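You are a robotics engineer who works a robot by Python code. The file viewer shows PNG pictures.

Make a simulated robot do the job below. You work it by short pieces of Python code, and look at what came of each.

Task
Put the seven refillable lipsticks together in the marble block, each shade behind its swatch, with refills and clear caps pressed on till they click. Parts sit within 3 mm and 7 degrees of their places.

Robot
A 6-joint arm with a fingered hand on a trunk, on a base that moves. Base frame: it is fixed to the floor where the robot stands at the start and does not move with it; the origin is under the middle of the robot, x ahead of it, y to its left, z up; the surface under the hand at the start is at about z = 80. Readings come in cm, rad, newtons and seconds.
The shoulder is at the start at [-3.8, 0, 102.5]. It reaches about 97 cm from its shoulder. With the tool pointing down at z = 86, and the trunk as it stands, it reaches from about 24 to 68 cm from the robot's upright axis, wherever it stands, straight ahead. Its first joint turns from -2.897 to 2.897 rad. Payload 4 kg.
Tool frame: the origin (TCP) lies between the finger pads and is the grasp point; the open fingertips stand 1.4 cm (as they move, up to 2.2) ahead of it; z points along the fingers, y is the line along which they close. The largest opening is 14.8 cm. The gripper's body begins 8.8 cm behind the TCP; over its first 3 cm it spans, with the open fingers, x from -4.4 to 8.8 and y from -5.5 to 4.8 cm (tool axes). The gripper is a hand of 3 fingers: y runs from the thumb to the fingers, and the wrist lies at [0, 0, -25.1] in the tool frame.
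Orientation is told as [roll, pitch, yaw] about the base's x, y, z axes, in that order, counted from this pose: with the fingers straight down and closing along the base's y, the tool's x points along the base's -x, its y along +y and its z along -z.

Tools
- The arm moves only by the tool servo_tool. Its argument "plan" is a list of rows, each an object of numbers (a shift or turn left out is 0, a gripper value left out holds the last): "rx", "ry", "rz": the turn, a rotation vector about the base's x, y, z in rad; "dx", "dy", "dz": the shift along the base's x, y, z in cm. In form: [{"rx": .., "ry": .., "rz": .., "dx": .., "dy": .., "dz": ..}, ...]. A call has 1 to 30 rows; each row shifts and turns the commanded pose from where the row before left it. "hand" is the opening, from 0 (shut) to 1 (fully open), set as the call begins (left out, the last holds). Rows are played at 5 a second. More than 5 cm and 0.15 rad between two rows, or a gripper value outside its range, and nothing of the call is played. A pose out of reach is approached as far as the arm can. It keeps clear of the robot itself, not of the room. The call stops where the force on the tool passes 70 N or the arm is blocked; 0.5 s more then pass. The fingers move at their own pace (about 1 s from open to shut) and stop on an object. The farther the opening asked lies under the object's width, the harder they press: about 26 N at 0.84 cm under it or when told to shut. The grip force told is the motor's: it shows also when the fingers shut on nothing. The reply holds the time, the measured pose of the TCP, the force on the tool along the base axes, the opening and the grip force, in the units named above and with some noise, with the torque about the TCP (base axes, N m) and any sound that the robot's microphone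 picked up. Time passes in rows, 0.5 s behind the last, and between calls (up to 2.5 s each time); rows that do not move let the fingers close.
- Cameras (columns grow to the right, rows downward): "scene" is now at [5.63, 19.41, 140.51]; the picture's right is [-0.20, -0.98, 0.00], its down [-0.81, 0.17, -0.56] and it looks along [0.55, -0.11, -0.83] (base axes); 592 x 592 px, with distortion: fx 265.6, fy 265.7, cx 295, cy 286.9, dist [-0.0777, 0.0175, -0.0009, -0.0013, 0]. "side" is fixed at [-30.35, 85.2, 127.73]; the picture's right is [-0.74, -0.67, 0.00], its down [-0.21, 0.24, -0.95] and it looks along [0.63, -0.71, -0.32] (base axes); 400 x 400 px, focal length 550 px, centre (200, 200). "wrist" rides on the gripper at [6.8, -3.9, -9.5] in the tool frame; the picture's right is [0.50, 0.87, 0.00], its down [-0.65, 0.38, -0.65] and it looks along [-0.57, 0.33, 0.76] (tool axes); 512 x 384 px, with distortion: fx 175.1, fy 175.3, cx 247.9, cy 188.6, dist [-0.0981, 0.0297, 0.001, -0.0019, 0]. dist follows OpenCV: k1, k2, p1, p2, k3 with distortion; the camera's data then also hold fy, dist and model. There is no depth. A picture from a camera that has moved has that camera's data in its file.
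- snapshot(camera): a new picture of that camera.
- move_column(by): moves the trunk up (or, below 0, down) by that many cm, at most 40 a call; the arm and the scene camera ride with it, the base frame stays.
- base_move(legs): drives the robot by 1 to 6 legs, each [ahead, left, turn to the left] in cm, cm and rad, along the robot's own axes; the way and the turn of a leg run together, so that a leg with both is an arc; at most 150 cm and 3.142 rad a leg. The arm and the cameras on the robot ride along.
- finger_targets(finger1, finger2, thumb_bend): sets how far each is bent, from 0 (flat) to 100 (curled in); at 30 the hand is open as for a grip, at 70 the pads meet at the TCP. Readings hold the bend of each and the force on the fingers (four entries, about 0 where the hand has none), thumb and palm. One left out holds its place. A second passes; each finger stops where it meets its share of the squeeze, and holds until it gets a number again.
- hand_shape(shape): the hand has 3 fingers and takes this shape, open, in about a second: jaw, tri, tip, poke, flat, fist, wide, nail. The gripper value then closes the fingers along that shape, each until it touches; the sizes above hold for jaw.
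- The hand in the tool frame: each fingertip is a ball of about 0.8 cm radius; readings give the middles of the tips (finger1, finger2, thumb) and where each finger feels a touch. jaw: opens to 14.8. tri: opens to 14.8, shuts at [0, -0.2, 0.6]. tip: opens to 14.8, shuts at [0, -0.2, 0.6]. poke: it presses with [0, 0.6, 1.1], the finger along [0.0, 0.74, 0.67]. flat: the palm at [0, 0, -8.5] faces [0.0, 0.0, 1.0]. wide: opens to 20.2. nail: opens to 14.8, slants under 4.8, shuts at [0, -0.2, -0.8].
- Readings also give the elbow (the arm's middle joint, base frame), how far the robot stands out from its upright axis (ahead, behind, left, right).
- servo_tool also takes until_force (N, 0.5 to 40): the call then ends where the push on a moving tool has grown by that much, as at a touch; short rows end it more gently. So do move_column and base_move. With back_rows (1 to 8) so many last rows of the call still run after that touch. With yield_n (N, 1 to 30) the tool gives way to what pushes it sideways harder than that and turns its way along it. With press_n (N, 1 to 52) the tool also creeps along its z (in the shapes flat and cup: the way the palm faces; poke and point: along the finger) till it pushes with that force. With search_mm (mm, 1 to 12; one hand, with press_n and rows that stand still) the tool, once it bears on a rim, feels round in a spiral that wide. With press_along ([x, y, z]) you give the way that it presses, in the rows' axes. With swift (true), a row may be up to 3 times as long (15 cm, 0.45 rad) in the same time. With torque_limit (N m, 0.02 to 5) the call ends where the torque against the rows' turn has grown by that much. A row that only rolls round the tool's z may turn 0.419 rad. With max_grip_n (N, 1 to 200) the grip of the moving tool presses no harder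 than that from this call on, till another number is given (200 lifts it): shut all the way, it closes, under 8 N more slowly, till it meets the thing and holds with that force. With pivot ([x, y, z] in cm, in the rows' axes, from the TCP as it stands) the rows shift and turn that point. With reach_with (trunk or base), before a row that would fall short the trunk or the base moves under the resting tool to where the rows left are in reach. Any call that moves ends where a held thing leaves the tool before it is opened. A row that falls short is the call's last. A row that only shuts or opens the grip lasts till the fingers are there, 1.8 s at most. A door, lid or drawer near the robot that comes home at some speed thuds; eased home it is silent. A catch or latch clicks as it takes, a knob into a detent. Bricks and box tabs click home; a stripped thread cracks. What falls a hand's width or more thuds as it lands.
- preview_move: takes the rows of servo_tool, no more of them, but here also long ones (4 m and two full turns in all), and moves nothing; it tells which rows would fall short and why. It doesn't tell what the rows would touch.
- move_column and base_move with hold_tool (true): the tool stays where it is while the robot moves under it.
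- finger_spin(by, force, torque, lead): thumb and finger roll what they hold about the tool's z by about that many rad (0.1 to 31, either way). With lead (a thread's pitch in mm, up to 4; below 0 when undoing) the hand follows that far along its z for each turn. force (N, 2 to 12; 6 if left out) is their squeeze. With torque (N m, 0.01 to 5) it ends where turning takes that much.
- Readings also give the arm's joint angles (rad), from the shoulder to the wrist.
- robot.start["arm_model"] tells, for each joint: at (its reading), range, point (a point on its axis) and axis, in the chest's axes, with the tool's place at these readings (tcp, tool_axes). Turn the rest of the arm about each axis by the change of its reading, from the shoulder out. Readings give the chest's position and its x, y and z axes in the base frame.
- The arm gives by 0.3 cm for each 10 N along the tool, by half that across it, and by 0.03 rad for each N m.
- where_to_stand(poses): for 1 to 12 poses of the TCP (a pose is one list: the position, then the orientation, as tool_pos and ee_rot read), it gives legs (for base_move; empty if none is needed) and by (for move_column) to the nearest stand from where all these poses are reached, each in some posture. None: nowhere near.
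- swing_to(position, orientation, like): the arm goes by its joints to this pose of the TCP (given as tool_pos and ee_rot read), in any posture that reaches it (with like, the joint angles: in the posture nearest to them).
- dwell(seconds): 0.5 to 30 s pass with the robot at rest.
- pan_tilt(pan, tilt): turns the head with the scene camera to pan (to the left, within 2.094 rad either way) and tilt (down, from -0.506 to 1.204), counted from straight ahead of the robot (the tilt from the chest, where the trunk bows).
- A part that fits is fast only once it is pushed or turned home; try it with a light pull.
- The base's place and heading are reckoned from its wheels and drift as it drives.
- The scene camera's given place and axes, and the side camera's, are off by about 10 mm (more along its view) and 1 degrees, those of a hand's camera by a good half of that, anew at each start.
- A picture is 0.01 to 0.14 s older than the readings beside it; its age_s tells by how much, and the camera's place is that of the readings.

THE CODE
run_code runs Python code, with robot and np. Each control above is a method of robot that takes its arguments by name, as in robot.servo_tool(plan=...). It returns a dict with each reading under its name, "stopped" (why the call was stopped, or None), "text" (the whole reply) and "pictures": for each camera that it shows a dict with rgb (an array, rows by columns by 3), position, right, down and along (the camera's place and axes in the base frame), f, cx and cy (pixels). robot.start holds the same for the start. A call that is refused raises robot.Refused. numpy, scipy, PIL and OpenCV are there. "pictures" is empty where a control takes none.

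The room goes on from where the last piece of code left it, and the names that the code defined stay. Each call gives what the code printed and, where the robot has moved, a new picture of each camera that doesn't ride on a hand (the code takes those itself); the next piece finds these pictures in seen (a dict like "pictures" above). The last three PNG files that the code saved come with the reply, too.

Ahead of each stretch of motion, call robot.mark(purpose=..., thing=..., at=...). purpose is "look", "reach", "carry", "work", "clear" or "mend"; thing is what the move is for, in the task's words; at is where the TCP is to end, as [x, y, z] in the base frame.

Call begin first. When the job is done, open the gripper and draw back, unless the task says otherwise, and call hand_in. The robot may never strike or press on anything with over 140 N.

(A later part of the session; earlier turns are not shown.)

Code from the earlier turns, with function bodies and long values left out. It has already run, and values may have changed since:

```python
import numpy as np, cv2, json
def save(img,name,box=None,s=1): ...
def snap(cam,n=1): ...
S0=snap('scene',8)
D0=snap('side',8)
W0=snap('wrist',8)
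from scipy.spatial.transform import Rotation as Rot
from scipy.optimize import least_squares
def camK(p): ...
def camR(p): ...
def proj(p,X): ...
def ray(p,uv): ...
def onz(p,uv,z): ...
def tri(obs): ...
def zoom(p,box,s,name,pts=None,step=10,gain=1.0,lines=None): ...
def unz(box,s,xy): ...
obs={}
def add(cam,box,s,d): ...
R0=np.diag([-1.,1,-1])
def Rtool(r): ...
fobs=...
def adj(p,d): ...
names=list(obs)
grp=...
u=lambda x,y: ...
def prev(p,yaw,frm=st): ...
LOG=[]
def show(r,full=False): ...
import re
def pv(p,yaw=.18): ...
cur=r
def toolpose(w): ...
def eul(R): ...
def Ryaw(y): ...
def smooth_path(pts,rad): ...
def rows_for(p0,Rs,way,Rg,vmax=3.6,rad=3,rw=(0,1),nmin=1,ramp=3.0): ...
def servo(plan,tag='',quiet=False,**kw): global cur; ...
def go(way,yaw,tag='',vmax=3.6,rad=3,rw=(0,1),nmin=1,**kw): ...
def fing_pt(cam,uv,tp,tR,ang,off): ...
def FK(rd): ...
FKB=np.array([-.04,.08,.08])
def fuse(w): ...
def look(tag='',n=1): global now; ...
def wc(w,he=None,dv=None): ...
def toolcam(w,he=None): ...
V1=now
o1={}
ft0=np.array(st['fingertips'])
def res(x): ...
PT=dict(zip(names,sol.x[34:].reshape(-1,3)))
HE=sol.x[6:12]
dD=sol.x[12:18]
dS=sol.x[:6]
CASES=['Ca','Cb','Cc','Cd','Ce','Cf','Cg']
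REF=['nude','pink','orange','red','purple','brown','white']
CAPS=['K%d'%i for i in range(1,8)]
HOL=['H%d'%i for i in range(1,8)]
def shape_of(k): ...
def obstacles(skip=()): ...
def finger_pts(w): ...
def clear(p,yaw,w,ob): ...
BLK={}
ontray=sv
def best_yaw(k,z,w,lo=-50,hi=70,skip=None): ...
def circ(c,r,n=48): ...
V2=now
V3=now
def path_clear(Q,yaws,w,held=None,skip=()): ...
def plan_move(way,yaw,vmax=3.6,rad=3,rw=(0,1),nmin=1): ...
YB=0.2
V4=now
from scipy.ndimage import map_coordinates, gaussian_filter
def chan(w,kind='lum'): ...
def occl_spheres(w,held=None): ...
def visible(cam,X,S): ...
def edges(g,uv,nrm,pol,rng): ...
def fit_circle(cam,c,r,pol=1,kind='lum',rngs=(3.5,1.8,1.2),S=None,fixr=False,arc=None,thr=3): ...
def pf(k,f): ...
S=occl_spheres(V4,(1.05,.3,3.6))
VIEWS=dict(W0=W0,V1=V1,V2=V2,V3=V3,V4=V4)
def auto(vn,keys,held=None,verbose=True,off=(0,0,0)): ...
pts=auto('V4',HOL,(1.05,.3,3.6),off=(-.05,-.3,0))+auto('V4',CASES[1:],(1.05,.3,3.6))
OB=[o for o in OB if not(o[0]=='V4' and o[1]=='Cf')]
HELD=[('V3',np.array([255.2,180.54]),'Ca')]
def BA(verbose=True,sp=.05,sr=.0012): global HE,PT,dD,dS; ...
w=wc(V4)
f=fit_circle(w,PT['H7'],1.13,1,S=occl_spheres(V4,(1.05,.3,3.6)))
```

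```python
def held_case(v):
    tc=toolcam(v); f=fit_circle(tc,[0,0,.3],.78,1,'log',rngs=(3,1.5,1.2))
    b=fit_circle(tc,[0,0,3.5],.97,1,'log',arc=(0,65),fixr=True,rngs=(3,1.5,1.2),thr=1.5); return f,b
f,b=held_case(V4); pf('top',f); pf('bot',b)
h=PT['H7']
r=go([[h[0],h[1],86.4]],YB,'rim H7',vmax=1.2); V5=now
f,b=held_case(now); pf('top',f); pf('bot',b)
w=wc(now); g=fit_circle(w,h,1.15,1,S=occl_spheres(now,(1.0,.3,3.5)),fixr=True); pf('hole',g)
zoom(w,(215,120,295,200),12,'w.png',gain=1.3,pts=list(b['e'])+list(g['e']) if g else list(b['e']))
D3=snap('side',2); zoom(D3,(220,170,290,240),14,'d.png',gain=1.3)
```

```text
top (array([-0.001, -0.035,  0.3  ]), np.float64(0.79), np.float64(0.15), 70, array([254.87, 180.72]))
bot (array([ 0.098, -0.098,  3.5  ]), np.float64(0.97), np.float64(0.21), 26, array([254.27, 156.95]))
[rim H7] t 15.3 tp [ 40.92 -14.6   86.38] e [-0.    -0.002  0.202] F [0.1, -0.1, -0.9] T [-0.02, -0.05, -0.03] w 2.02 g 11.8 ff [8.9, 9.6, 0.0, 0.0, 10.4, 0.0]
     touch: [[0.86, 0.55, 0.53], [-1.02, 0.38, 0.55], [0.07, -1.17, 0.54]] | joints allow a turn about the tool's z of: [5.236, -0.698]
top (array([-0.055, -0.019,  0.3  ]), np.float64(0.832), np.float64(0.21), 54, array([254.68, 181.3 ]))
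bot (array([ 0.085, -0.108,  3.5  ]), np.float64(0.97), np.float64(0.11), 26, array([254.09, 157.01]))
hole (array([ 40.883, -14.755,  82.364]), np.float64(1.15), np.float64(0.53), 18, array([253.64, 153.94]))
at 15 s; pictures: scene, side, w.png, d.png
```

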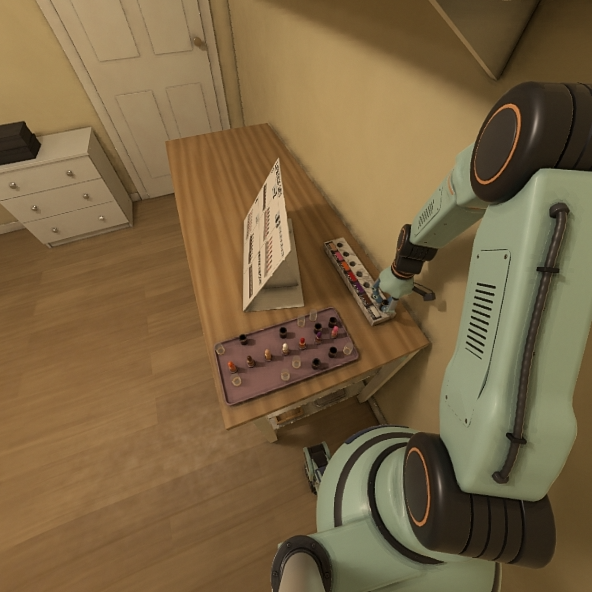

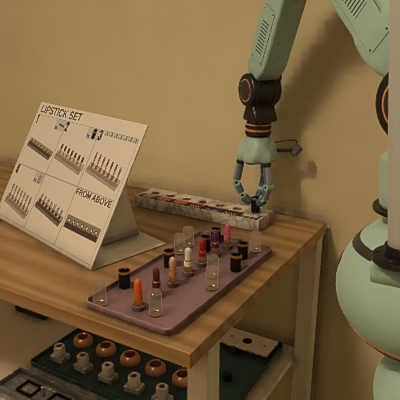

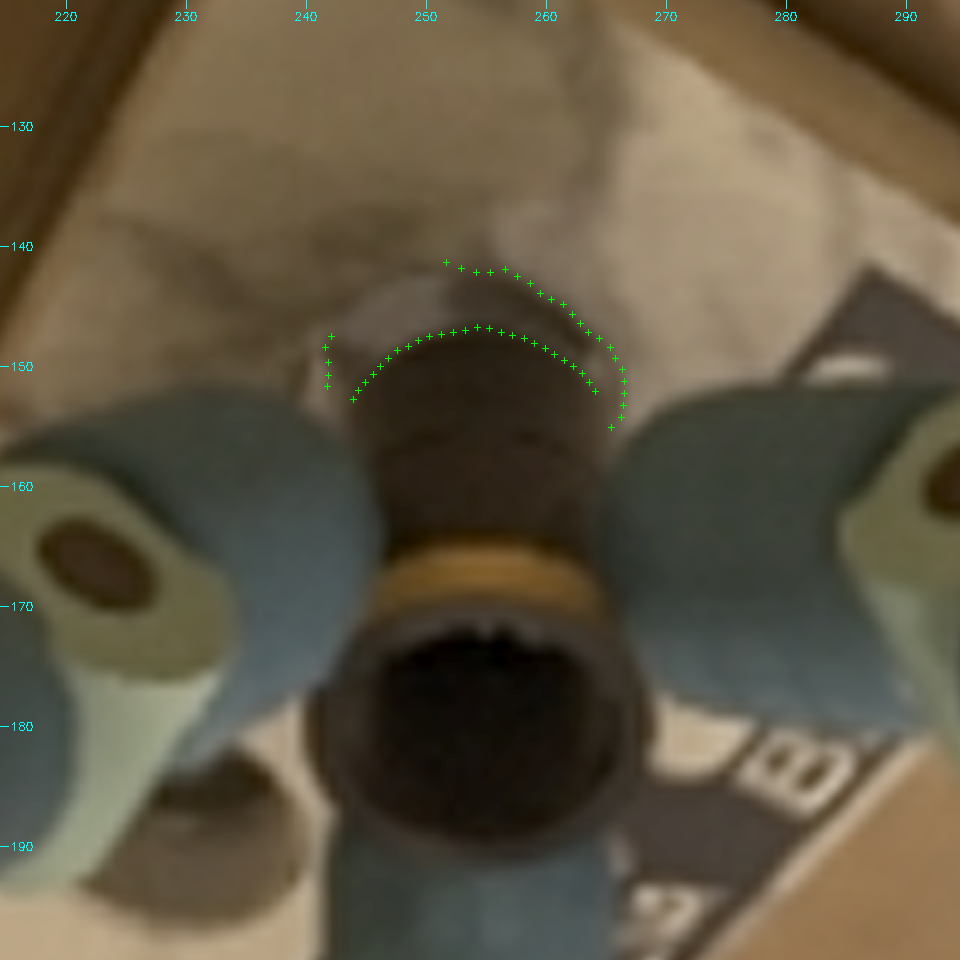

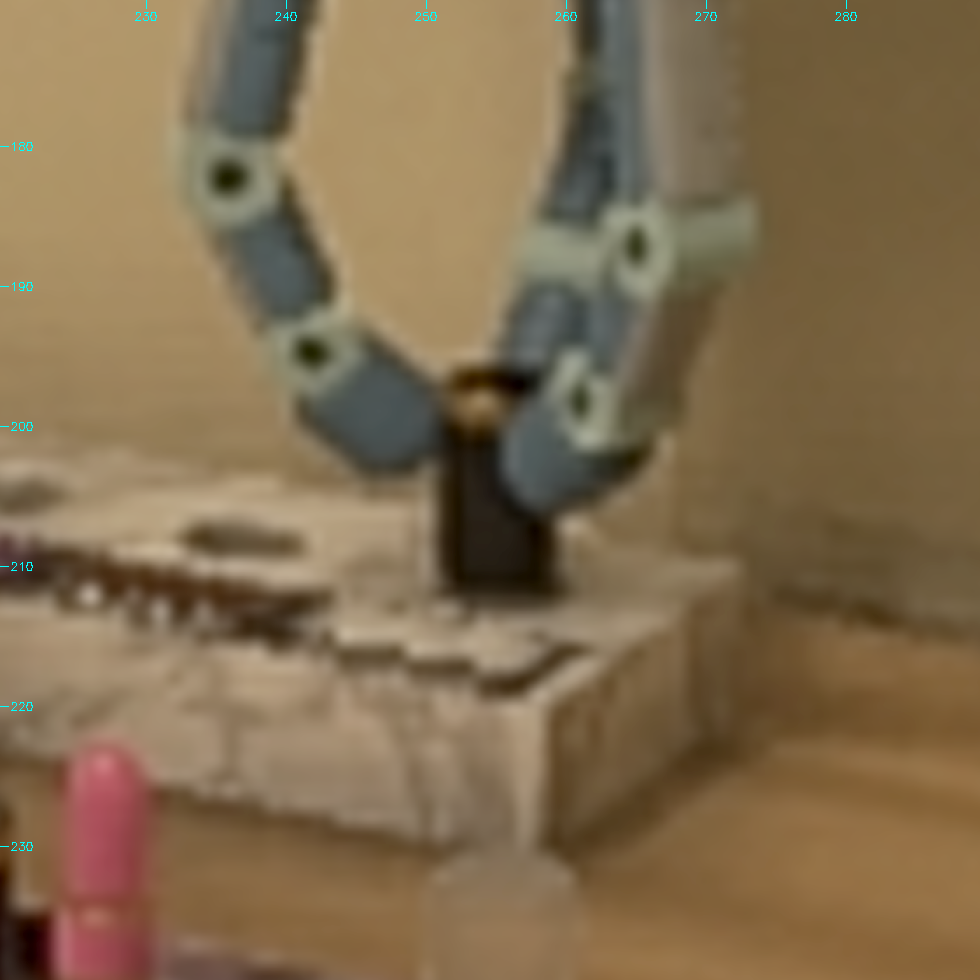

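```python
w=wc(now); S=occl_spheres(now,(1.05,.3,3.5)); pts=[]
for k in HOL[:-1]:
    f=fit_circle(w,PT[k],1.15,1,S=S,fixr=True)
    if f: pf(k,f); print('   d',(f['c']-PT[k]).round(3)); pts+=list(f['e'])
for k in CASES[1:]:
    f=fit_circle(w,PT[k],.76,1,'log',S=S)
    if f and f['n']>40: print(k,'   d',(f['c']-PT[k]).round(3),f['n']); pts+=list(f['e'])
zoom(w,(170,110,310,270),7,'w.png',gain=1.3,pts=pts)
print(cur['tool_pos'],FK(cur)[0]+FKB,toolpose(now)[0])
```

```text
H3 (array([ 60.155, -11.061,  82.359]), np.float64(1.15), np.float64(0.08), 10, array([187.64, 249.47]))
   d [0.365 0.148 0.   ]
H4 (array([ 55.261, -12.019,  82.361]), np.float64(1.15), np.float64(0.2), 46, array([198.04, 234.06]))
   d [0.197 0.102 0.   ]
H5 (array([ 50.443, -12.961,  82.358]), np.float64(1.15), np.float64(0.33), 69, array([211.35, 214.39]))
   d [0.107 0.068 0.   ]
H6 (array([ 45.735, -13.787,  82.358]), np.float64(1.15), np.float64(0.14), 32, array([229.36, 189.43]))
   d [0.126 0.152 0.   ]
Cb    d [-0.058  0.211  0.   ] 72
Cc    d [-0.009  0.168  0.   ] 72
Cf    d [0.037 0.326 0.   ] 72
Cg    d [0.076 0.488 0.   ] 72
[40.98, -14.67, 86.36] [ 40.84990973 -14.61930026  86.39489137] [ 40.92855525 -14.51561166  86.39734867]
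at 15 s; pictures: w.png
```

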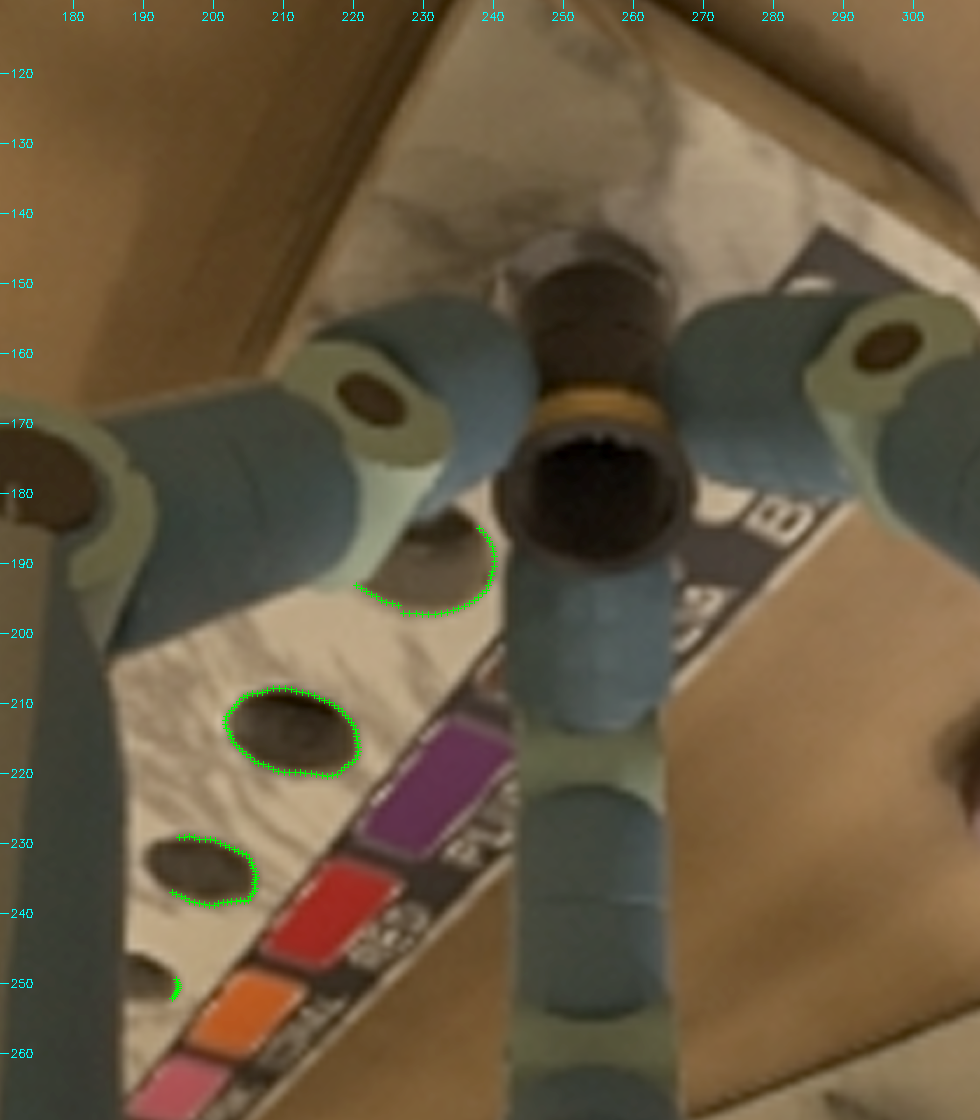

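```python
rows=[dict(dx=.02,dy=-.04,dz=-.25),dict(dx=.01,dy=-.02,dz=-.3)]+[dict(dz=-.3)]*3+[dict(dz=-.2)]*5
r=servo(rows,'insert H7',until_force=4)
print(r['stopped'],r['fingertips'])
w=wc(now)
zoom(w,(215,120,295,200),12,'w.png',gain=1.3)
D3=snap('side',2); zoom(D3,(220,170,290,240),14,'d.png',gain=1.3)
```

```text
[insert H7] t 17.8 tp [ 41.04 -14.69  84.45] e [-0.001 -0.004  0.202] F [-1.3, 0.5, 2.4] T [0.02, 0.02, 0.02] w 1.96 g 12.4 ff [9.7, 9.5, 0.1, 0.1, 10.9, 0.0]
     touch: [[0.91, 0.64, 0.58], [-0.93, 0.41, 0.45], [0.1, -1.14, 0.49]] | joints allow a turn about the tool's z of: [5.236, -0.698] | stopped in row 10: the force on the tool changed by as much as was asked; the commanded pose now lies on the row's line, as far along as the tool got
stopped in row 10: the force on the tool changed by as much as was asked; the commanded pose now lies on the row's line, as far along as the tool got [[1.46, 0.77, 0.48], [-1.4, 0.69, 0.53], [0.02, -1.61, 0.52]]
at 18 s; pictures: scene, side, w.png, d.png
```

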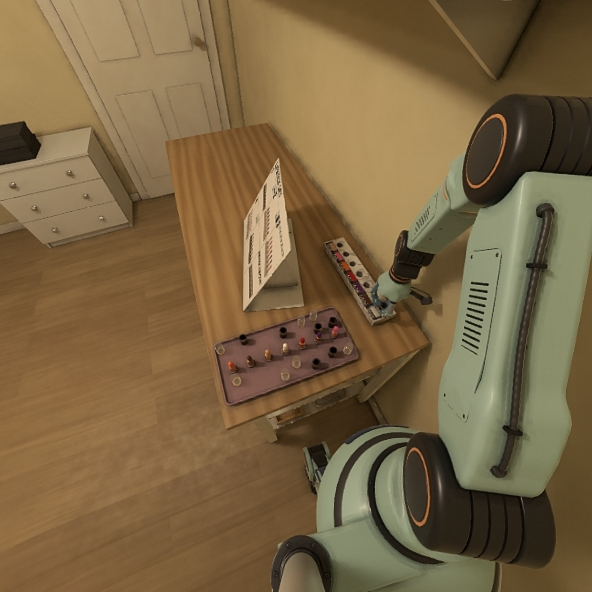

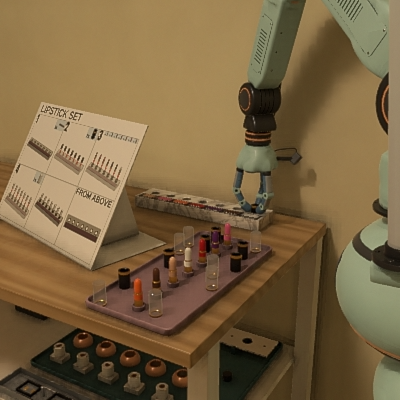

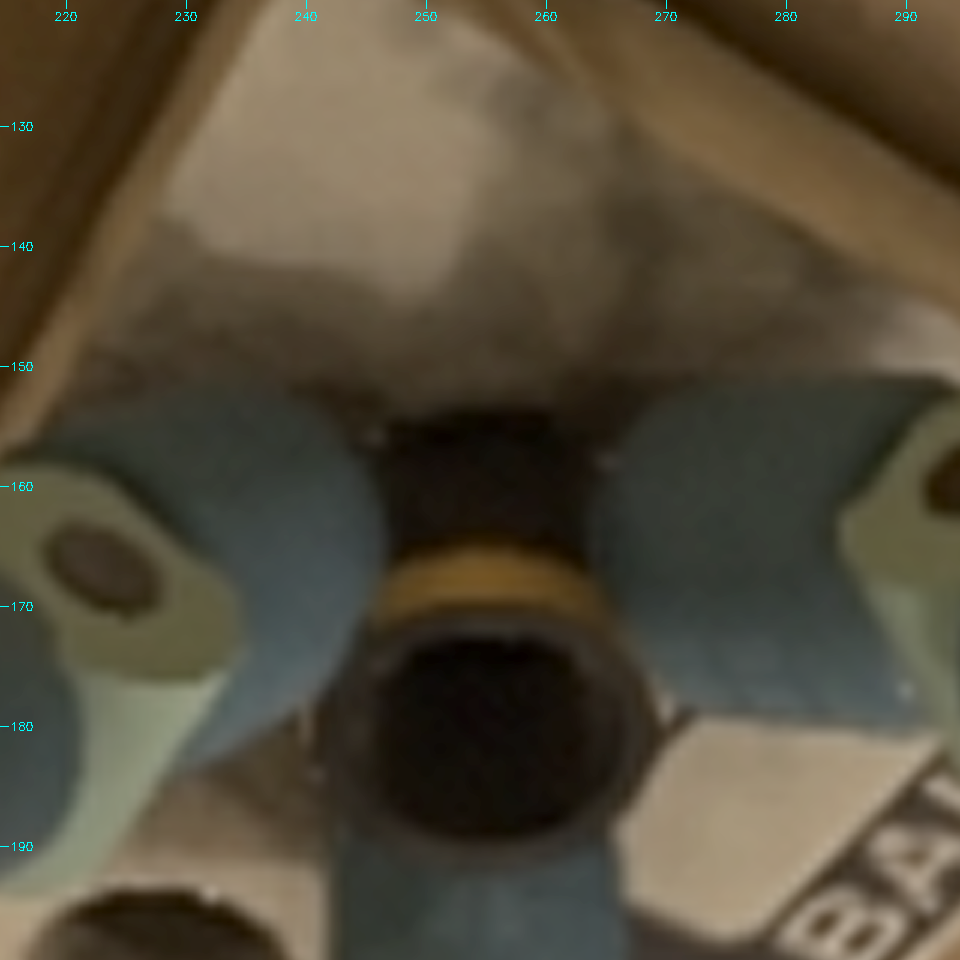

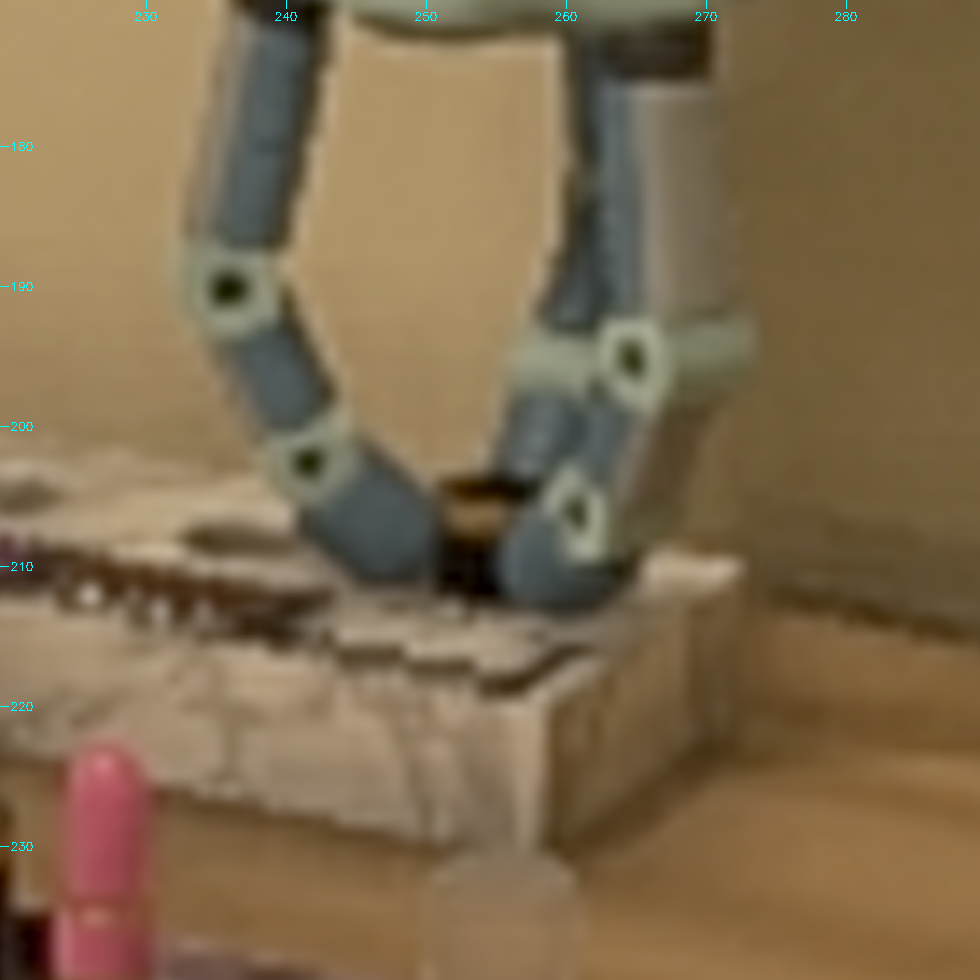

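```python
CMD=dict(p=np.array([40.97,-14.66,84.42]),R=Rot.from_euler('xyz',[-0.0005,-0.002,0.2015]).as_matrix()@R0)
ZB=82.36; ZC=84.17; ZT=80.31
BLK['H7']=[(1.03,ZC)]
import itertools
def best_yaw(k,z,w,lo=-65,hi=55,st_=1):
    ob=obstacles([k]); Y=np.deg2rad(np.arange(lo,hi+.1,st_)); c=np.array([clear([*PT[k][:2],z],y,w,ob)[0] for y in Y]); return Y[np.argmax(c)],c.max(),c
sv=set(ontray)
for k in ['Cb','Cc','Ce','Cf','Cg','Cd']:
    y,c,cc=best_yaw(k,83.8,3.0,-70,70,5); print(k,round(np.rad2deg(y)),round(c,2),cc.round(1)); ontray.discard(k)
ontray=set(sv)
print(np.arange(-70,71,5))
for y in np.deg2rad([-65,-60,-55,-50,-45,0,55,60,65]): 
    ob=[o for o in obstacles(['Cd']) if o[4]!='Ce']; print(round(np.rad2deg(y)),clear([*PT['Cd'][:2],83.8],y,3.0,ob),clear([*PT['Cd'][:2],83.8],y,2.7,ob))
```

```text
Cb -30 1.59 [-0.3 -0.2 -0.   0.2  0.4  0.7  1.   1.3  1.6  1.3  1.1  0.9  0.8  0.8
  0.9  1.   0.9  0.6  0.3  0.1 -0.1 -0.3 -0.3 -0.4 -0.3 -0.2 -0.   0.2
  0.4]
Cc 45 0.98 [ 0.9  0.6  0.4  0.3  0.2  0.3  0.4  0.6  0.3 -0.  -0.3 -0.5 -0.7 -0.8
 -0.8 -0.8 -0.8 -0.7 -0.4 -0.2  0.1  0.4  0.7  1.   0.9  0.6  0.4  0.3
  0.2]
Ce -20 0.57 [-0.2  0.   0.2  0.1  0.   0.   0.1  0.2  0.3  0.5  0.6  0.4  0.1 -0.1
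 -0.3 -0.6 -0.8 -1.  -1.  -1.  -1.  -1.  -0.7 -0.5 -0.2  0.   0.2  0.1
  0. ]
Cf -15 1.87 [ 0.5  0.8  1.1  0.9  0.7  0.7  0.7  0.8  1.   1.3  1.5  1.9  1.6  1.2
  0.9  0.5  0.2 -0.1 -0.3 -0.5 -0.5 -0.4 -0.1  0.1  0.5  0.8  1.1  0.9
  0.7]
Cg -10 2.58 [1.3 1.4 1.5 1.4 1.3 1.3 1.4 1.5 1.6 1.8 2.  2.3 2.6 2.6 2.5 2.4 2.4 2.1
 1.8 1.5 1.3 1.2 1.2 1.2 1.3 1.4 1.5 1.4 1.3]
Cd -60 0.32 [-0.1  0.1  0.3  0.1 -0.2 -0.5 -0.7 -0.8 -0.8 -0.8 -0.8 -0.7 -0.5 -0.3
 -0.5 -0.8 -1.  -1.  -1.  -1.  -1.  -0.8 -0.6 -0.3 -0.1  0.1  0.3  0.1
 -0.2]
[-70 -65 -60 -55 -50 -45 -40 -35 -30 -25 -20 -15 -10  -5   0   5  10  15
  20  25  30  35  40  45  50  55  60  65  70]
-65 (np.float64(0.11209047762863023), 'purple') (np.float64(0.13078295548849606), 'purple')
-60 (np.float64(0.3245390802451449), 'purple') (np.float64(0.33251817044297804), 'purple')
-55 (np.float64(0.07305102413060993), 'K5') (np.float64(0.10935877554787776), 'K5')
-50 (np.float64(-0.20484762614706864), 'K5') (np.float64(-0.15233161094669534), 'K5')
-45 (np.float64(-0.46109217323009233), 'K5') (np.float64(-0.3916958068585198), 'K5')
0 (np.float64(-0.49027165883608104), 'purple') (np.float64(-0.5000671034139753), 'purple')
55 (np.float64(0.11209047762863089), 'purple') (np.float64(0.1307829554884974), 'purple')
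60 (np.float64(0.3245390802451449), 'purple') (np.float64(0.33251817044297804), 'purple')
65 (np.float64(0.07305102413060904), 'K5') (np.float64(0.10935877554787732), 'K5')
at 18 s; pictures: none, as the robot has not moved
```

```python
def traj(way,yaw,rad=3,vmax=19,acc=24,slow=None,rw=(0,1),slow0=None):
    p0=CMD['p']; P=smooth_path([p0]+[np.array(x,float) for x in way],rad); s=np.r_[0,np.cumsum(np.linalg.norm(np.diff(P,axis=0),axis=1))]; L=s[-1]
    n=max(int(L/.05),20); ss=np.linspace(0,L,n+1); ds=L/n; X=np.stack([np.interp(ss,s,P[:,i]) for i in range(3)],1)
    T=np.gradient(gaussian_filter(X,(6,0),mode='nearest'),ds,axis=0); T/=np.maximum(np.linalg.norm(T,axis=1,keepdims=True),1e-9); kap=np.linalg.norm(np.gradient(T,ds,axis=0),axis=1)
    v=np.minimum(vmax,np.sqrt(35/np.maximum(kap,1e-6)))
    if slow: v[ss>L-slow[0]]=np.minimum(v[ss>L-slow[0]],slow[1])
    if slow0: v[ss<slow0[0]]=np.minimum(v[ss<slow0[0]],slow0[1])
    rv=Rot.from_matrix(Ryaw(yaw)@CMD['R'].T).as_rotvec(); a,b=(rw[0],L-rw[1]) if rw!=(0,1) else (0,L)
    G=lambda s_:(lambda u:.6*u+.4*u*u*(3-2*u))(np.clip((s_-a)/max(b-a,1e-6),0,1))
    dg=np.gradient(G(ss),ds)*np.linalg.norm(rv); v=np.minimum(v,.68/np.maximum(dg,1e-9))
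    v[0]=v[-1]=0
    for i in range(1,n+1): v[i]=min(v[i],np.sqrt(v[i-1]**2+2*acc*ds))
    for i in range(n-1,-1,-1): v[i]=min(v[i],np.sqrt(v[i+1]**2+2*acc*.75*ds))
    t=np.r_[0,np.cumsum(2*ds/(v[1:]+v[:-1]))]; N=int(np.ceil(t[-1]/.2)); sk=np.interp(np.linspace(0,t[-1],N+1),t,ss)
    Q=np.stack([np.interp(sk,ss,X[:,i]) for i in range(3)],1); g=G(sk)
    rows=[dict(dx=float(d[0]),dy=float(d[1]),dz=float(d[2]),rx=float(e*rv[0]),ry=float(e*rv[1]),rz=float(e*rv[2])) for d,e in zip(np.diff(Q,axis=0),np.diff(g))]
    return rows,Q,eul(CMD['R'])[2]+g*rv[2]
KNOWN=('time','tool_pos','ee_rot','contact_force','wrist_torque','grip_width','gripper_force','shape','bend','finger forces','fingertips','joint angles','elbow','trunk travel','robot x','stands out','chest','head pan','stops so far','joints allow','touch')
def servo(plan,tag='',**kw):
    global cur
    r=robot.servo_tool(plan=plan,**kw); LOG.append(r); cur=r; w=look(tag)
    m=re.search(r'in row (\d+)',r['stopped'] or ''); n=int(m.group(1)) if m else len(plan)
    for row in plan[:n]:
        CMD['p']=CMD['p']+[row.get('dx',0),row.get('dy',0),row.get('dz',0)]; CMD['R']=Rot.from_rotvec([row.get('rx',0),row.get('ry',0),row.get('rz',0)]).as_matrix()@CMD['R']
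    if r['stopped'] or 'press_n' in kw:
        if 'on the row' in (r['stopped'] or ''): CMD['p'][2]=w['tp'][2]-.03*max(r['contact_force'][2],0)*.5
        else: CMD['p']=w['tp'].copy(); CMD['R']=w['tR'].copy()
    w['cmd']=CMD['p'].copy()
    print(f"[{tag}] t {r['time']} tp {np.round(w['tp'],2)} -cmd {np.round(w['tp']-CMD['p'],2)} e {np.round(eul(w['tR']),3)} F {r['contact_force']} T {r['wrist_torque']} w {r['grip_width']} g {r['gripper_force']} ff {r['finger forces']}")
    ex=[l for l in r['text'].split('\n') if not l.startswith(KNOWN)]
    if ex: print('    ',' | '.join(ex))
    return r
def via_pts(a,b,z):
    # keep the hand off the card's near corner
    a=np.array(a[:2]); b=np.array(b[:2]); c=np.array([47.3,10.3]); 
    t=np.linspace(0,1,50)[:,None]; L=a+t*(b-a); d=np.hypot(np.maximum(47.3-L[:,0],0),np.maximum(10.3-L[:,1],0))
    dm=min(d[0],d[-1],9.5)
    if d.min()>=dm-.2: return []
    u=(b-a)/np.linalg.norm(b-a); nrm=np.array([u[1],-u[0]]); nrm*=np.sign(nrm@[-1,-1])
    return [[*(c+nrm*10.5),z]]
def reach(k,zg,yaw,w,thing,zc=89.6,minc=.25,rup=3,pre=2,dry=False,rdn=None):
    p0=CMD['p']; p=PT[k]; vp=via_pts(p0,p,zc)
    way=[[p0[0],p0[1],zc]]+vp+[[p[0],p[1],zc],[p[0],p[1],zg]]
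    rdn=rdn or (5,min(3,zc-87.2))
    rows,Q,yw=traj(way,yaw,rad=[(rup,4)]+[8]*len(vp)+[rdn],slow=(4,6.5),rw=(zc-p0[2],zc-zg+1))
    pc=path_clear(Q,yw,w,None,skip=[k]); print(len(rows),'rows',pc[0],'card',pc[2])
    assert pc[0][0]>minc and pc[2]>.8 and len(rows)+pre<=30
    if dry: return
    robot.mark(purpose='reach',thing=thing,at=[float(p[0]),float(p[1]),float(zg)])
    return servo([{}]*pre+rows,'at '+k,hand=w/14.8)
def release(w,thing):
    robot.mark(purpose='clear',thing=thing,at=[float(x) for x in CMD['p']])
    return servo([{}],'release',hand=w/14.8)
def view_tcp(name='w.png',pts=None,lines=None,box=(195,120,315,230),s=8): zoom(now,box,s,name,gain=1.3,pts=pts,lines=lines)
BLK.pop('H7')
reach('Cb',83.78,np.deg2rad(-30),3.1,'lipstick case',dry=True)
release(3.1,'lipstick case'); V6=now; print(cur['fingertips'])
view_tcp('w0.png')
assert cur['grip_width']>2.6
reach('Cb',83.78,np.deg2rad(-30),3.1,'lipstick case',pre=0)
BLK['H7']=[(1.03,ZC)]
def at_case(k):
    w=wc(now); f=fit_circle(w,PT[k],.77,1,'log',rngs=(3,1.5,1.2)); d=f['c'][:2]-now['tp'][:2]; print('case - tool',d.round(3),'fit',round(f['r'],3),f['n']); return f,d
f,d=at_case('Cb'); view_tcp(pts=f['e'])
```

```text
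17 rows (np.float64(1.57), 'red', array([28. ,  9.3, 83.8])) card 9
[release] t 19.1 tp [ 40.93 -14.7   84.41] -cmd [-0.04 -0.04 -0.01] e [-0.    -0.003  0.202] F [0.3, -0.3, 0.8] T [0.01, 0.0, 0.02] w 3.08 g 0.0 ff [0.1, 0.0, 0.1, 0.0, 0.0, 0.0]
     mean force: [0.1, -0.08, 0.89]
[[2.03, 1.06, 0.58], [-1.98, 1.06, 0.63], [-0.01, -2.23, 0.67]]
17 rows (np.float64(1.57), 'red', array([28. ,  9.3, 83.8])) card 9
[at Cb] t 22.7 tp [27.98  9.33 83.71] -cmd [-0.01  0.07 -0.07] e [ 0.003  0.004 -0.523] F [-0.3, 0.4, 0.8] T [0.01, 0.01, 0.0] w 3.05 g 0.1 ff [0.0, 0.0, 0.0, 0.0, 0.0, 0.0]
case - tool [-0.021 -0.07 ] fit 0.776 72
at 23 s; pictures: scene, side, w0.png, w.png
```

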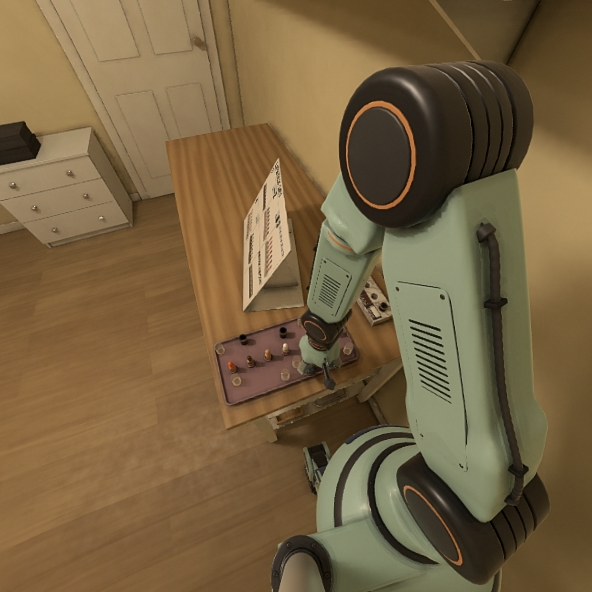

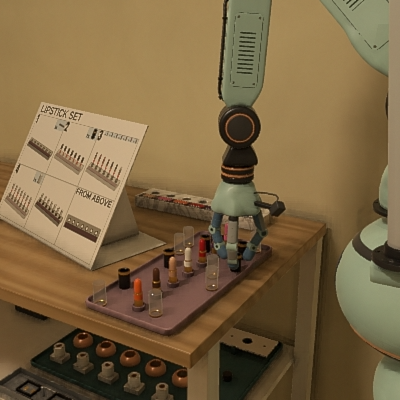

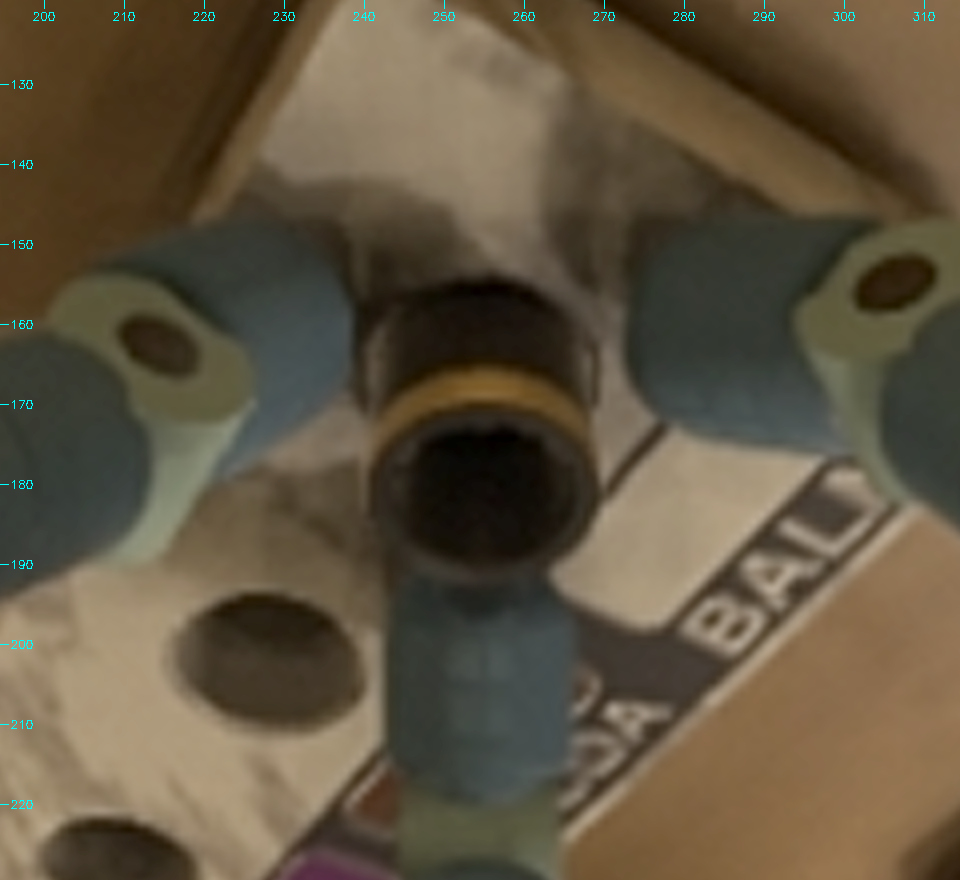

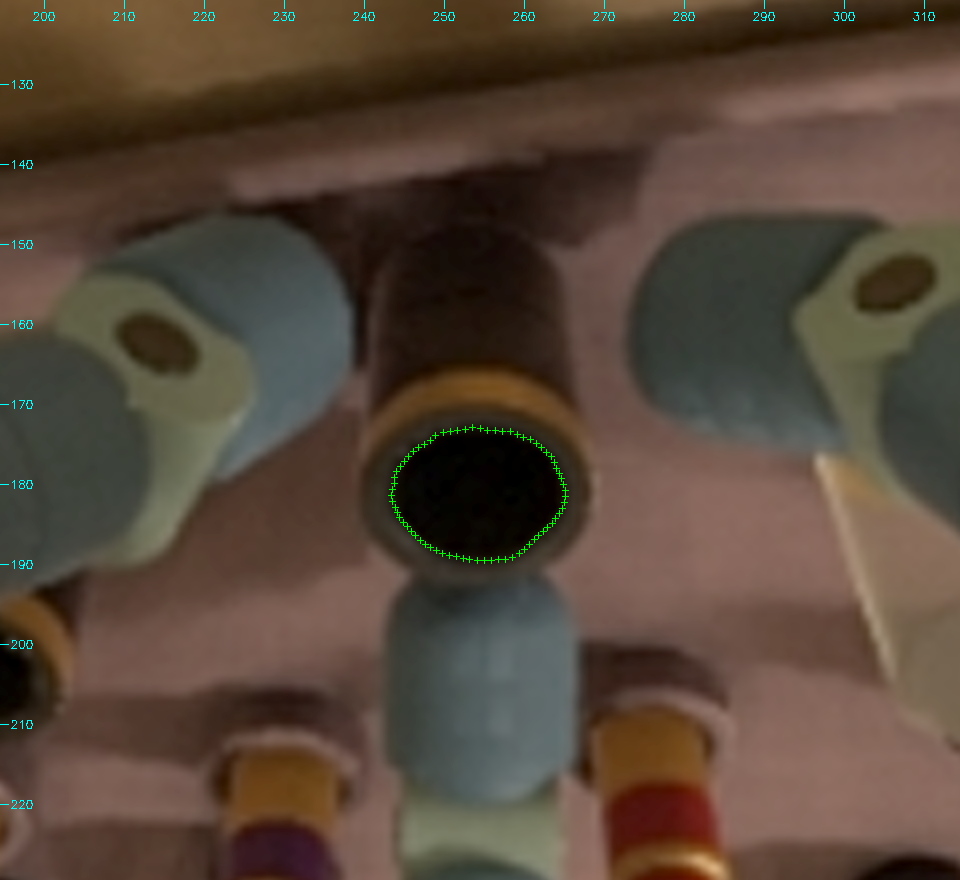

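```python
SP={'V4':np.array([.08,.2,.08,.002,.002,.003])}
def BA(verbose=1,sp=.045,sr=.0012):
    global HE,dS,dD,PT
    vn=list(VIEWS); nv=len(vn); byv={}
    for o in OB: byv.setdefault(o[0],[]).append(o)
    idx={k:i for i,k in enumerate(names)}
    pk={v:(np.array([idx[o[1]] for o in L]),np.array([o[2] for o in L]),np.array([o[3] for o in L])[:,None],np.array([[0,0,o[4] if len(o)>4 else 0] for o in L])) for v,L in byv.items()}
    hi=[idx[h] for h in HOL]; gi=[[idx[k] for k in g] for g in grp]; A=np.c_[np.ones(7),np.arange(7)]; Pj=np.eye(7)-A@np.linalg.pinv(A)
    SG=np.array([SP.get(v,[sp]*3+[sr]*3) for v in vn])
    def res(x,det=False):
        dS_,he,dD_,dz,ep=x[:6],x[6:12],x[12:18],x[18],x[19:22]; DV=x[22:22+6*nv].reshape(-1,6); X=x[22+6*nv:].reshape(-1,3)
        cams=dict(S=adj(S0,dS_),D=adj(D0,dD_)); cams.update({v:wc(VIEWS[v],he,DV[i]) for i,v in enumerate(vn)})
        X0_=X@Rot.from_euler('z',ep[2]).as_matrix().T+[ep[0],ep[1],0]; r=[]; dd={}
        for v,(ii,uv,sg,of) in pk.items():
            e=proj(cams[v],(X0_ if v in('S','D','W0') else X)[ii]+of)-uv; dd[v]=e; r.append((e/sg).ravel())
        if det: return dd
        tps=W0['tp']+DV[0,:3]+ft0@W0['tR'].T
        for c,cn in zip('SWD',('S','W0','D')):
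            for t,uv in zip(tps,fobs[c]):
                if uv is not None: r.append((proj(cams[cn],t+[0,0,dz])[0]-uv)/(1.5 if c=='W' else 0.7))
        tc=toolcam(V1,he); r.append([(proj(tc,[-2.34,1.35,.6])[0,0]-254.3)/.4])
        for v,uv,k in HELD:
            zt=VIEWS[v]['tp'][2]+DV[vn.index(v),2]-X[idx[k],2]; r.append((proj(tc,[0,0,zt])[0]-uv)/.6)
        for g in gi: z=X[g,2]; r.append((z-z.mean())/.015)
        r.append((Pj@X[hi,:2]).ravel()/.01); r.append([(X[idx['Ca'],2]-83.51)/.01])
        r.append(x[:18]/np.array([1]*3+[.017]*3+[.55]*3+[.01]*3+[1]*3+[.017]*3)); r.append(ep/[.1,.1,.002]); r.append((DV/SG).ravel()); r.append([dz/.2])
        return np.concatenate(r)
    x0=np.r_[dS,HE,dD,np.zeros(4),np.concatenate([VIEWS[v].get('dv',np.zeros(6)) for v in vn]),np.array([PT[k] for k in names]).ravel()]
    s=least_squares(res,x0,loss='soft_l1',x_scale='jac',max_nfev=15); x=s.x; sd=np.sqrt(np.diag(np.linalg.inv(s.jac.T@s.jac)))
    dS,HE,dD=x[:6],x[6:12],x[12:18]; old={k:PT[k].copy() for k in names}
    for i,v in enumerate(vn): VIEWS[v]['dv']=x[22+6*i:28+6*i]
    PT.update(dict(zip(names,x[22+6*nv:].reshape(-1,3))))
    print('rms',np.sqrt(np.mean(s.fun**2)).round(2),'HE',HE.round(4),sd[6:12].round(4))
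    if verbose:
        dd=res(x,True)
        for i,v in enumerate(vn): print(v,VIEWS[v]['dv'].round(3),'res',np.sqrt(np.mean(dd[v]**2)).round(2) if v in dd else '')
        sdp=sd[22+6*nv:].reshape(-1,3)
        for i,k in enumerate(names):
            if k[0]!='B' and (k in ontray or k[0]=='H'): print(k,PT[k].round(2),sdp[i].round(2),'chg',(PT[k]-old[k]).round(2))
def addview(w,held=None,verbose=False):
    vn='V%d'%len(VIEWS); VIEWS[vn]=w; w_=wc(w); S=occl_spheres(w,held); got=[]
    ob=obstacles(); 
    for k in HOL+[c for c in CASES if c in ontray]:
        dz=ZC-PT[k][2] if k in BLK else 0; c=PT[k]+[0,0,dz]
        if k in BLK and len(BLK[k])>1: continue
        if (c-w_['position'])@w_['along']<3 or np.linalg.norm(c-w_['position'])>(26 if k[0]=='H' else 34): continue
        if k[0]=='H' and k not in BLK: f=fit_circle(w_,c,1.15,1,S=S,rngs=(2.5,1.5,1.2))
        else: f=fit_circle(w_,c,.76,1,'log',S=S,rngs=(2.5,1.5,1.2))
        if f and f['n']>=50 and f['rms']<.45 and np.linalg.norm(f['c']-c)<.6:
            OB.append((vn,k,f['uv'],.25 if not dz else .45,dz)); got.append((k,(f['c']-c)[:2].round(2)))
    print(vn,w['tag'],got); return vn
ZC=84.14
BLK.pop('H7'); addview(V5,(1.05,.3,3.5)); BLK['H7']=[(1.03,ZC)]; addview(V6); addview(now)
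BA()
f,d=at_case('Cb')
```

```text
V5 rim H7 [('H5', array([0.1 , 0.05])), ('Cb', array([-0.06,  0.21])), ('Cc', array([-0.01,  0.17]))]
V6 release [('H5', array([0.1, 0.1])), ('H7', array([0.11, 0.2 ])), ('Cc', array([-0.08,  0.25]))]
V7 at Cb [('Cb', array([-0.03,  0.  ])), ('Cf', array([0.07, 0.14])), ('Cg', array([0.07, 0.19]))]
rms 0.67 HE [-0.0383 -0.3678 -0.3001  0.0143 -0.0087  0.0037] [0.0457 0.0357 0.0402 0.0013 0.002  0.0014]
W0 [-0.01   0.008 -0.043  0.    -0.     0.   ] res 0.23
V1 [-0.015 -0.015  0.054 -0.001 -0.     0.   ] res 0.47
V2 [-0.005 -0.018  0.021  0.    -0.     0.   ] res 0.32
V3 [-0.001  0.015 -0.005  0.     0.     0.   ] res 0.02
V4 [ 0.004  0.058  0.056  0.001  0.    -0.001] res 0.29
V5 [-0.017  0.018 -0.003 -0.    -0.     0.   ] res 0.07
V6 [ 0.014 -0.015 -0.022  0.    -0.    -0.   ] res 0.48
V7 [ 0.039  0.003 -0.009 -0.     0.    -0.001] res 0.1
H1 [69.23 -9.34 82.39] [0.11 0.08 0.06] chg [-0.01  0.05  0.03]
H2 [ 64.51 -10.24  82.39] [0.1  0.07 0.06] chg [-0.01  0.06  0.03]
H3 [ 59.79 -11.15  82.39] [0.09 0.07 0.06] chg [-0.    0.06  0.03]
H4 [ 55.06 -12.06  82.39] [0.08 0.06 0.06] chg [-0.    0.06  0.03]
H5 [ 50.34 -12.97  82.39] [0.07 0.06 0.05] chg [0.   0.06 0.03]
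H6 [ 45.62 -13.87  82.39] [0.06 0.05 0.06] chg [0.01 0.07 0.03]
H7 [ 40.89 -14.78  82.4 ] [0.06 0.05 0.06] chg [0.01 0.07 0.03]
Cb [27.99  9.28 83.5 ] [0.04 0.04 0.02] chg [ 0.    0.02 -0.  ]
Cc [30.33  4.02 83.5 ] [0.04 0.05 0.02] chg [ 0.02  0.03 -0.  ]
Cd [38.24  6.37 83.51] [0.07 0.06 0.02] chg [0.01 0.02 0.  ]
Ce [39.29  1.62 83.51] [0.1  0.08 0.02] chg [0.01 0.04 0.  ]
orange [30.99 31.51 85.17] [0.08 0.07 0.05] chg [-0.02  0.   -0.  ]
brown [31.73 26.58 85.16] [0.07 0.07 0.05] chg [-0.01  0.01 -0.  ]
white [33.48 16.69 85.17] [0.08 0.06 0.05] chg [-0.    0.03 -0.  ]
red [34.17 11.85 85.17] [0.07 0.06 0.05] chg [ 0.    0.03 -0.  ]
purple [35.03  6.91 85.17] [0.08 0.07 0.05] chg [ 0.01  0.03 -0.  ]
pink [35.98  1.96 85.16] [0.09 0.08 0.05] chg [ 0.01  0.04 -0.  ]
K1 [27.58 30.87 80.34] [0.06 0.07 0.04] chg [-0.   -0.01  0.  ]
K2 [26.61 17.89 80.35] [0.05 0.05 0.04] chg [0.01 0.02 0.  ]
K3 [29.42 14.32 80.35] [0.05 0.05 0.04] chg [0.   0.03 0.  ]
K4 [30.44 -0.48 80.35] [0.06 0.06 0.04] chg [0.02 0.04 0.  ]
K5 [42.74  6.63 80.35] [0.1  0.07 0.04] chg [0.01 0.02 0.  ]
K6 [41.55 10.64 80.35] [0.09 0.06 0.04] chg [0.   0.03 0.  ]
K7 [37.04 34.82 80.35] [0.08 0.08 0.04] chg [-0.02 -0.    0.  ]
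Cf [38.68 16.53 83.51] [0.07 0.05 0.02] chg [-0.03  0.05  0.  ]
Cg [38.61 27.95 83.51] [0.06 0.06 0.02] chg [-0.02  0.01 -0.  ]
nude [32.7  21.69 85.17] [0.09 0.08 0.05] chg [-0.01  0.02 -0.  ]
case - tool [ 0.007 -0.061] fit 0.771 72
at 23 s; pictures: none, as the robot has not moved
```

```python
def grip(d=(0,0),f=12,tag='grip',dz=0):
    row=dict(dx=float(d[0]),dy=float(d[1]),dz=float(dz)) if np.hypot(*d)>.08 or dz else {}
    r=servo([row,{}] if row else [{}],tag,hand=0.0,max_grip_n=f); print('    touch',r.get('touch')); return r
def carry(k,h,zh,yaw,thing,held,w,zc,off=(0,0),minc=.25,rup=(4,4),rdn=(5,3),zend=None,dry=False,slow0=None):
    p0=CMD['p']; p=PT[h]+[off[0],off[1],0]; vp=via_pts(p0,p,zc)
    way=[[p0[0],p0[1],zc]]+vp+[[p[0],p[1],zc],[p[0],p[1],zh]]
    rows,Q,yw=traj(way,yaw,rad=[rup]+[8]*len(vp)+[rdn],slow=(2.5,5.5),rw=(zc-p0[2]-1.5,zc-zh+1),slow0=slow0)
    pc=path_clear(Q,yw,w,held,skip=[k,h]); print(len(rows),'rows',pc)
    assert pc[0][0]>minc and pc[1][0]>.45 and pc[2]>.8 and len(rows)<=30
    if dry: return
    ontray.discard(k)
    robot.mark(purpose='carry',thing=thing,at=[float(p[0]),float(p[1]),float(zend or zh)])
    return servo(rows,'over '+h)
def register(held,keys=None):
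    # shift of the map as seen from this view
    w=wc(now); S=occl_spheres(now,held); out=[]; pts=[]
    for k in keys or HOL:
        if k in BLK and len(BLK[k])>1: continue
        c=PT[k]+[0,0,ZC-PT[k][2] if k in BLK else 0]
        if (c-w['position'])@w['along']<3 or np.linalg.norm(c-w['position'])>23: continue
        f=fit_circle(w,c,.77,1,'log',S=S,rngs=(2.5,1.5,1.2),fixr=True) if k in BLK else fit_circle(w,c,1.16,1,S=S,rngs=(2.5,1.5,1.2),fixr=True)
        if f: out.append((k,(f['c']-c)[:2].round(2),f['n'],round(f['rms'],2))); pts+=list(f['e'])
    print('seen - map',out); return out,pts
def check_case(h):
    f,b=held_case(now); out,pts=register((1.02,.3,3.5))
    bo=(now['tR']@b['c'])[:2] if b else np.zeros(2); to=(now['tR']@f['c'])[:2]
    print('top off',to.round(2),'bottom off',bo.round(2),'hole-cmd',(PT[h]-CMD['p'])[:2].round(2))
    view_tcp(pts=pts+(list(b['e']) if b else []),box=(180,110,320,240),s=7); return out,bo
grip(d)
carry('Cb','H6',86.35,YB,'lipstick case',(1.05,3.5),1.7,91.2,off=(.04,.06),zend=84.45)
out,bo=check_case('H6')
```

```text
[grip] t 23.9 tp [28.01  9.32 83.75] -cmd [ 0.02  0.06 -0.03] e [ 0.004  0.003 -0.523] F [-0.4, -0.2, -0.9] T [0.0, 0.0, -0.02] w 1.73 g 11.8 ff [10.3, 10.3, 0.1, 0.0, 10.4, 0.0]
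     mean force: [-0.2, -0.01, 0.01]
    touch [[0.77, 0.68, 0.59], [-1.14, 0.52, 0.48], [-0.05, -1.02, 0.63]]
17 rows ((np.float64(1.7), 'K3', array([28. ,  9.3, 83.8])), (np.float64(1.86), 'pink', array([34.7,  0.5, 91.2])), 9)
[over H6] t 27.8 tp [ 45.76 -13.89  86.39] -cmd [ 0.11 -0.08  0.04] e [ 0.002 -0.002  0.199] F [0.6, 0.0, 0.3] T [-0.04, 0.01, 0.01] w 1.71 g 12.4 ff [9.8, 10.6, 0.0, 0.0, 10.7, 0.1]
seen - map [('H4', array([0.01, 0.02]), 63, np.float64(0.29)), ('H5', array([-0.06,  0.08]), 24, np.float64(0.23)), ('H6', array([0.01, 0.11]), 17, np.float64(0.24)), ('H7', array([0.05, 0.06]), 70, np.float64(0.24))]
top off [0.18 0.2 ] bottom off [0.14 0.08] hole-cmd [-0.04 -0.06]
at 28 s; pictures: scene, side, w.png
```

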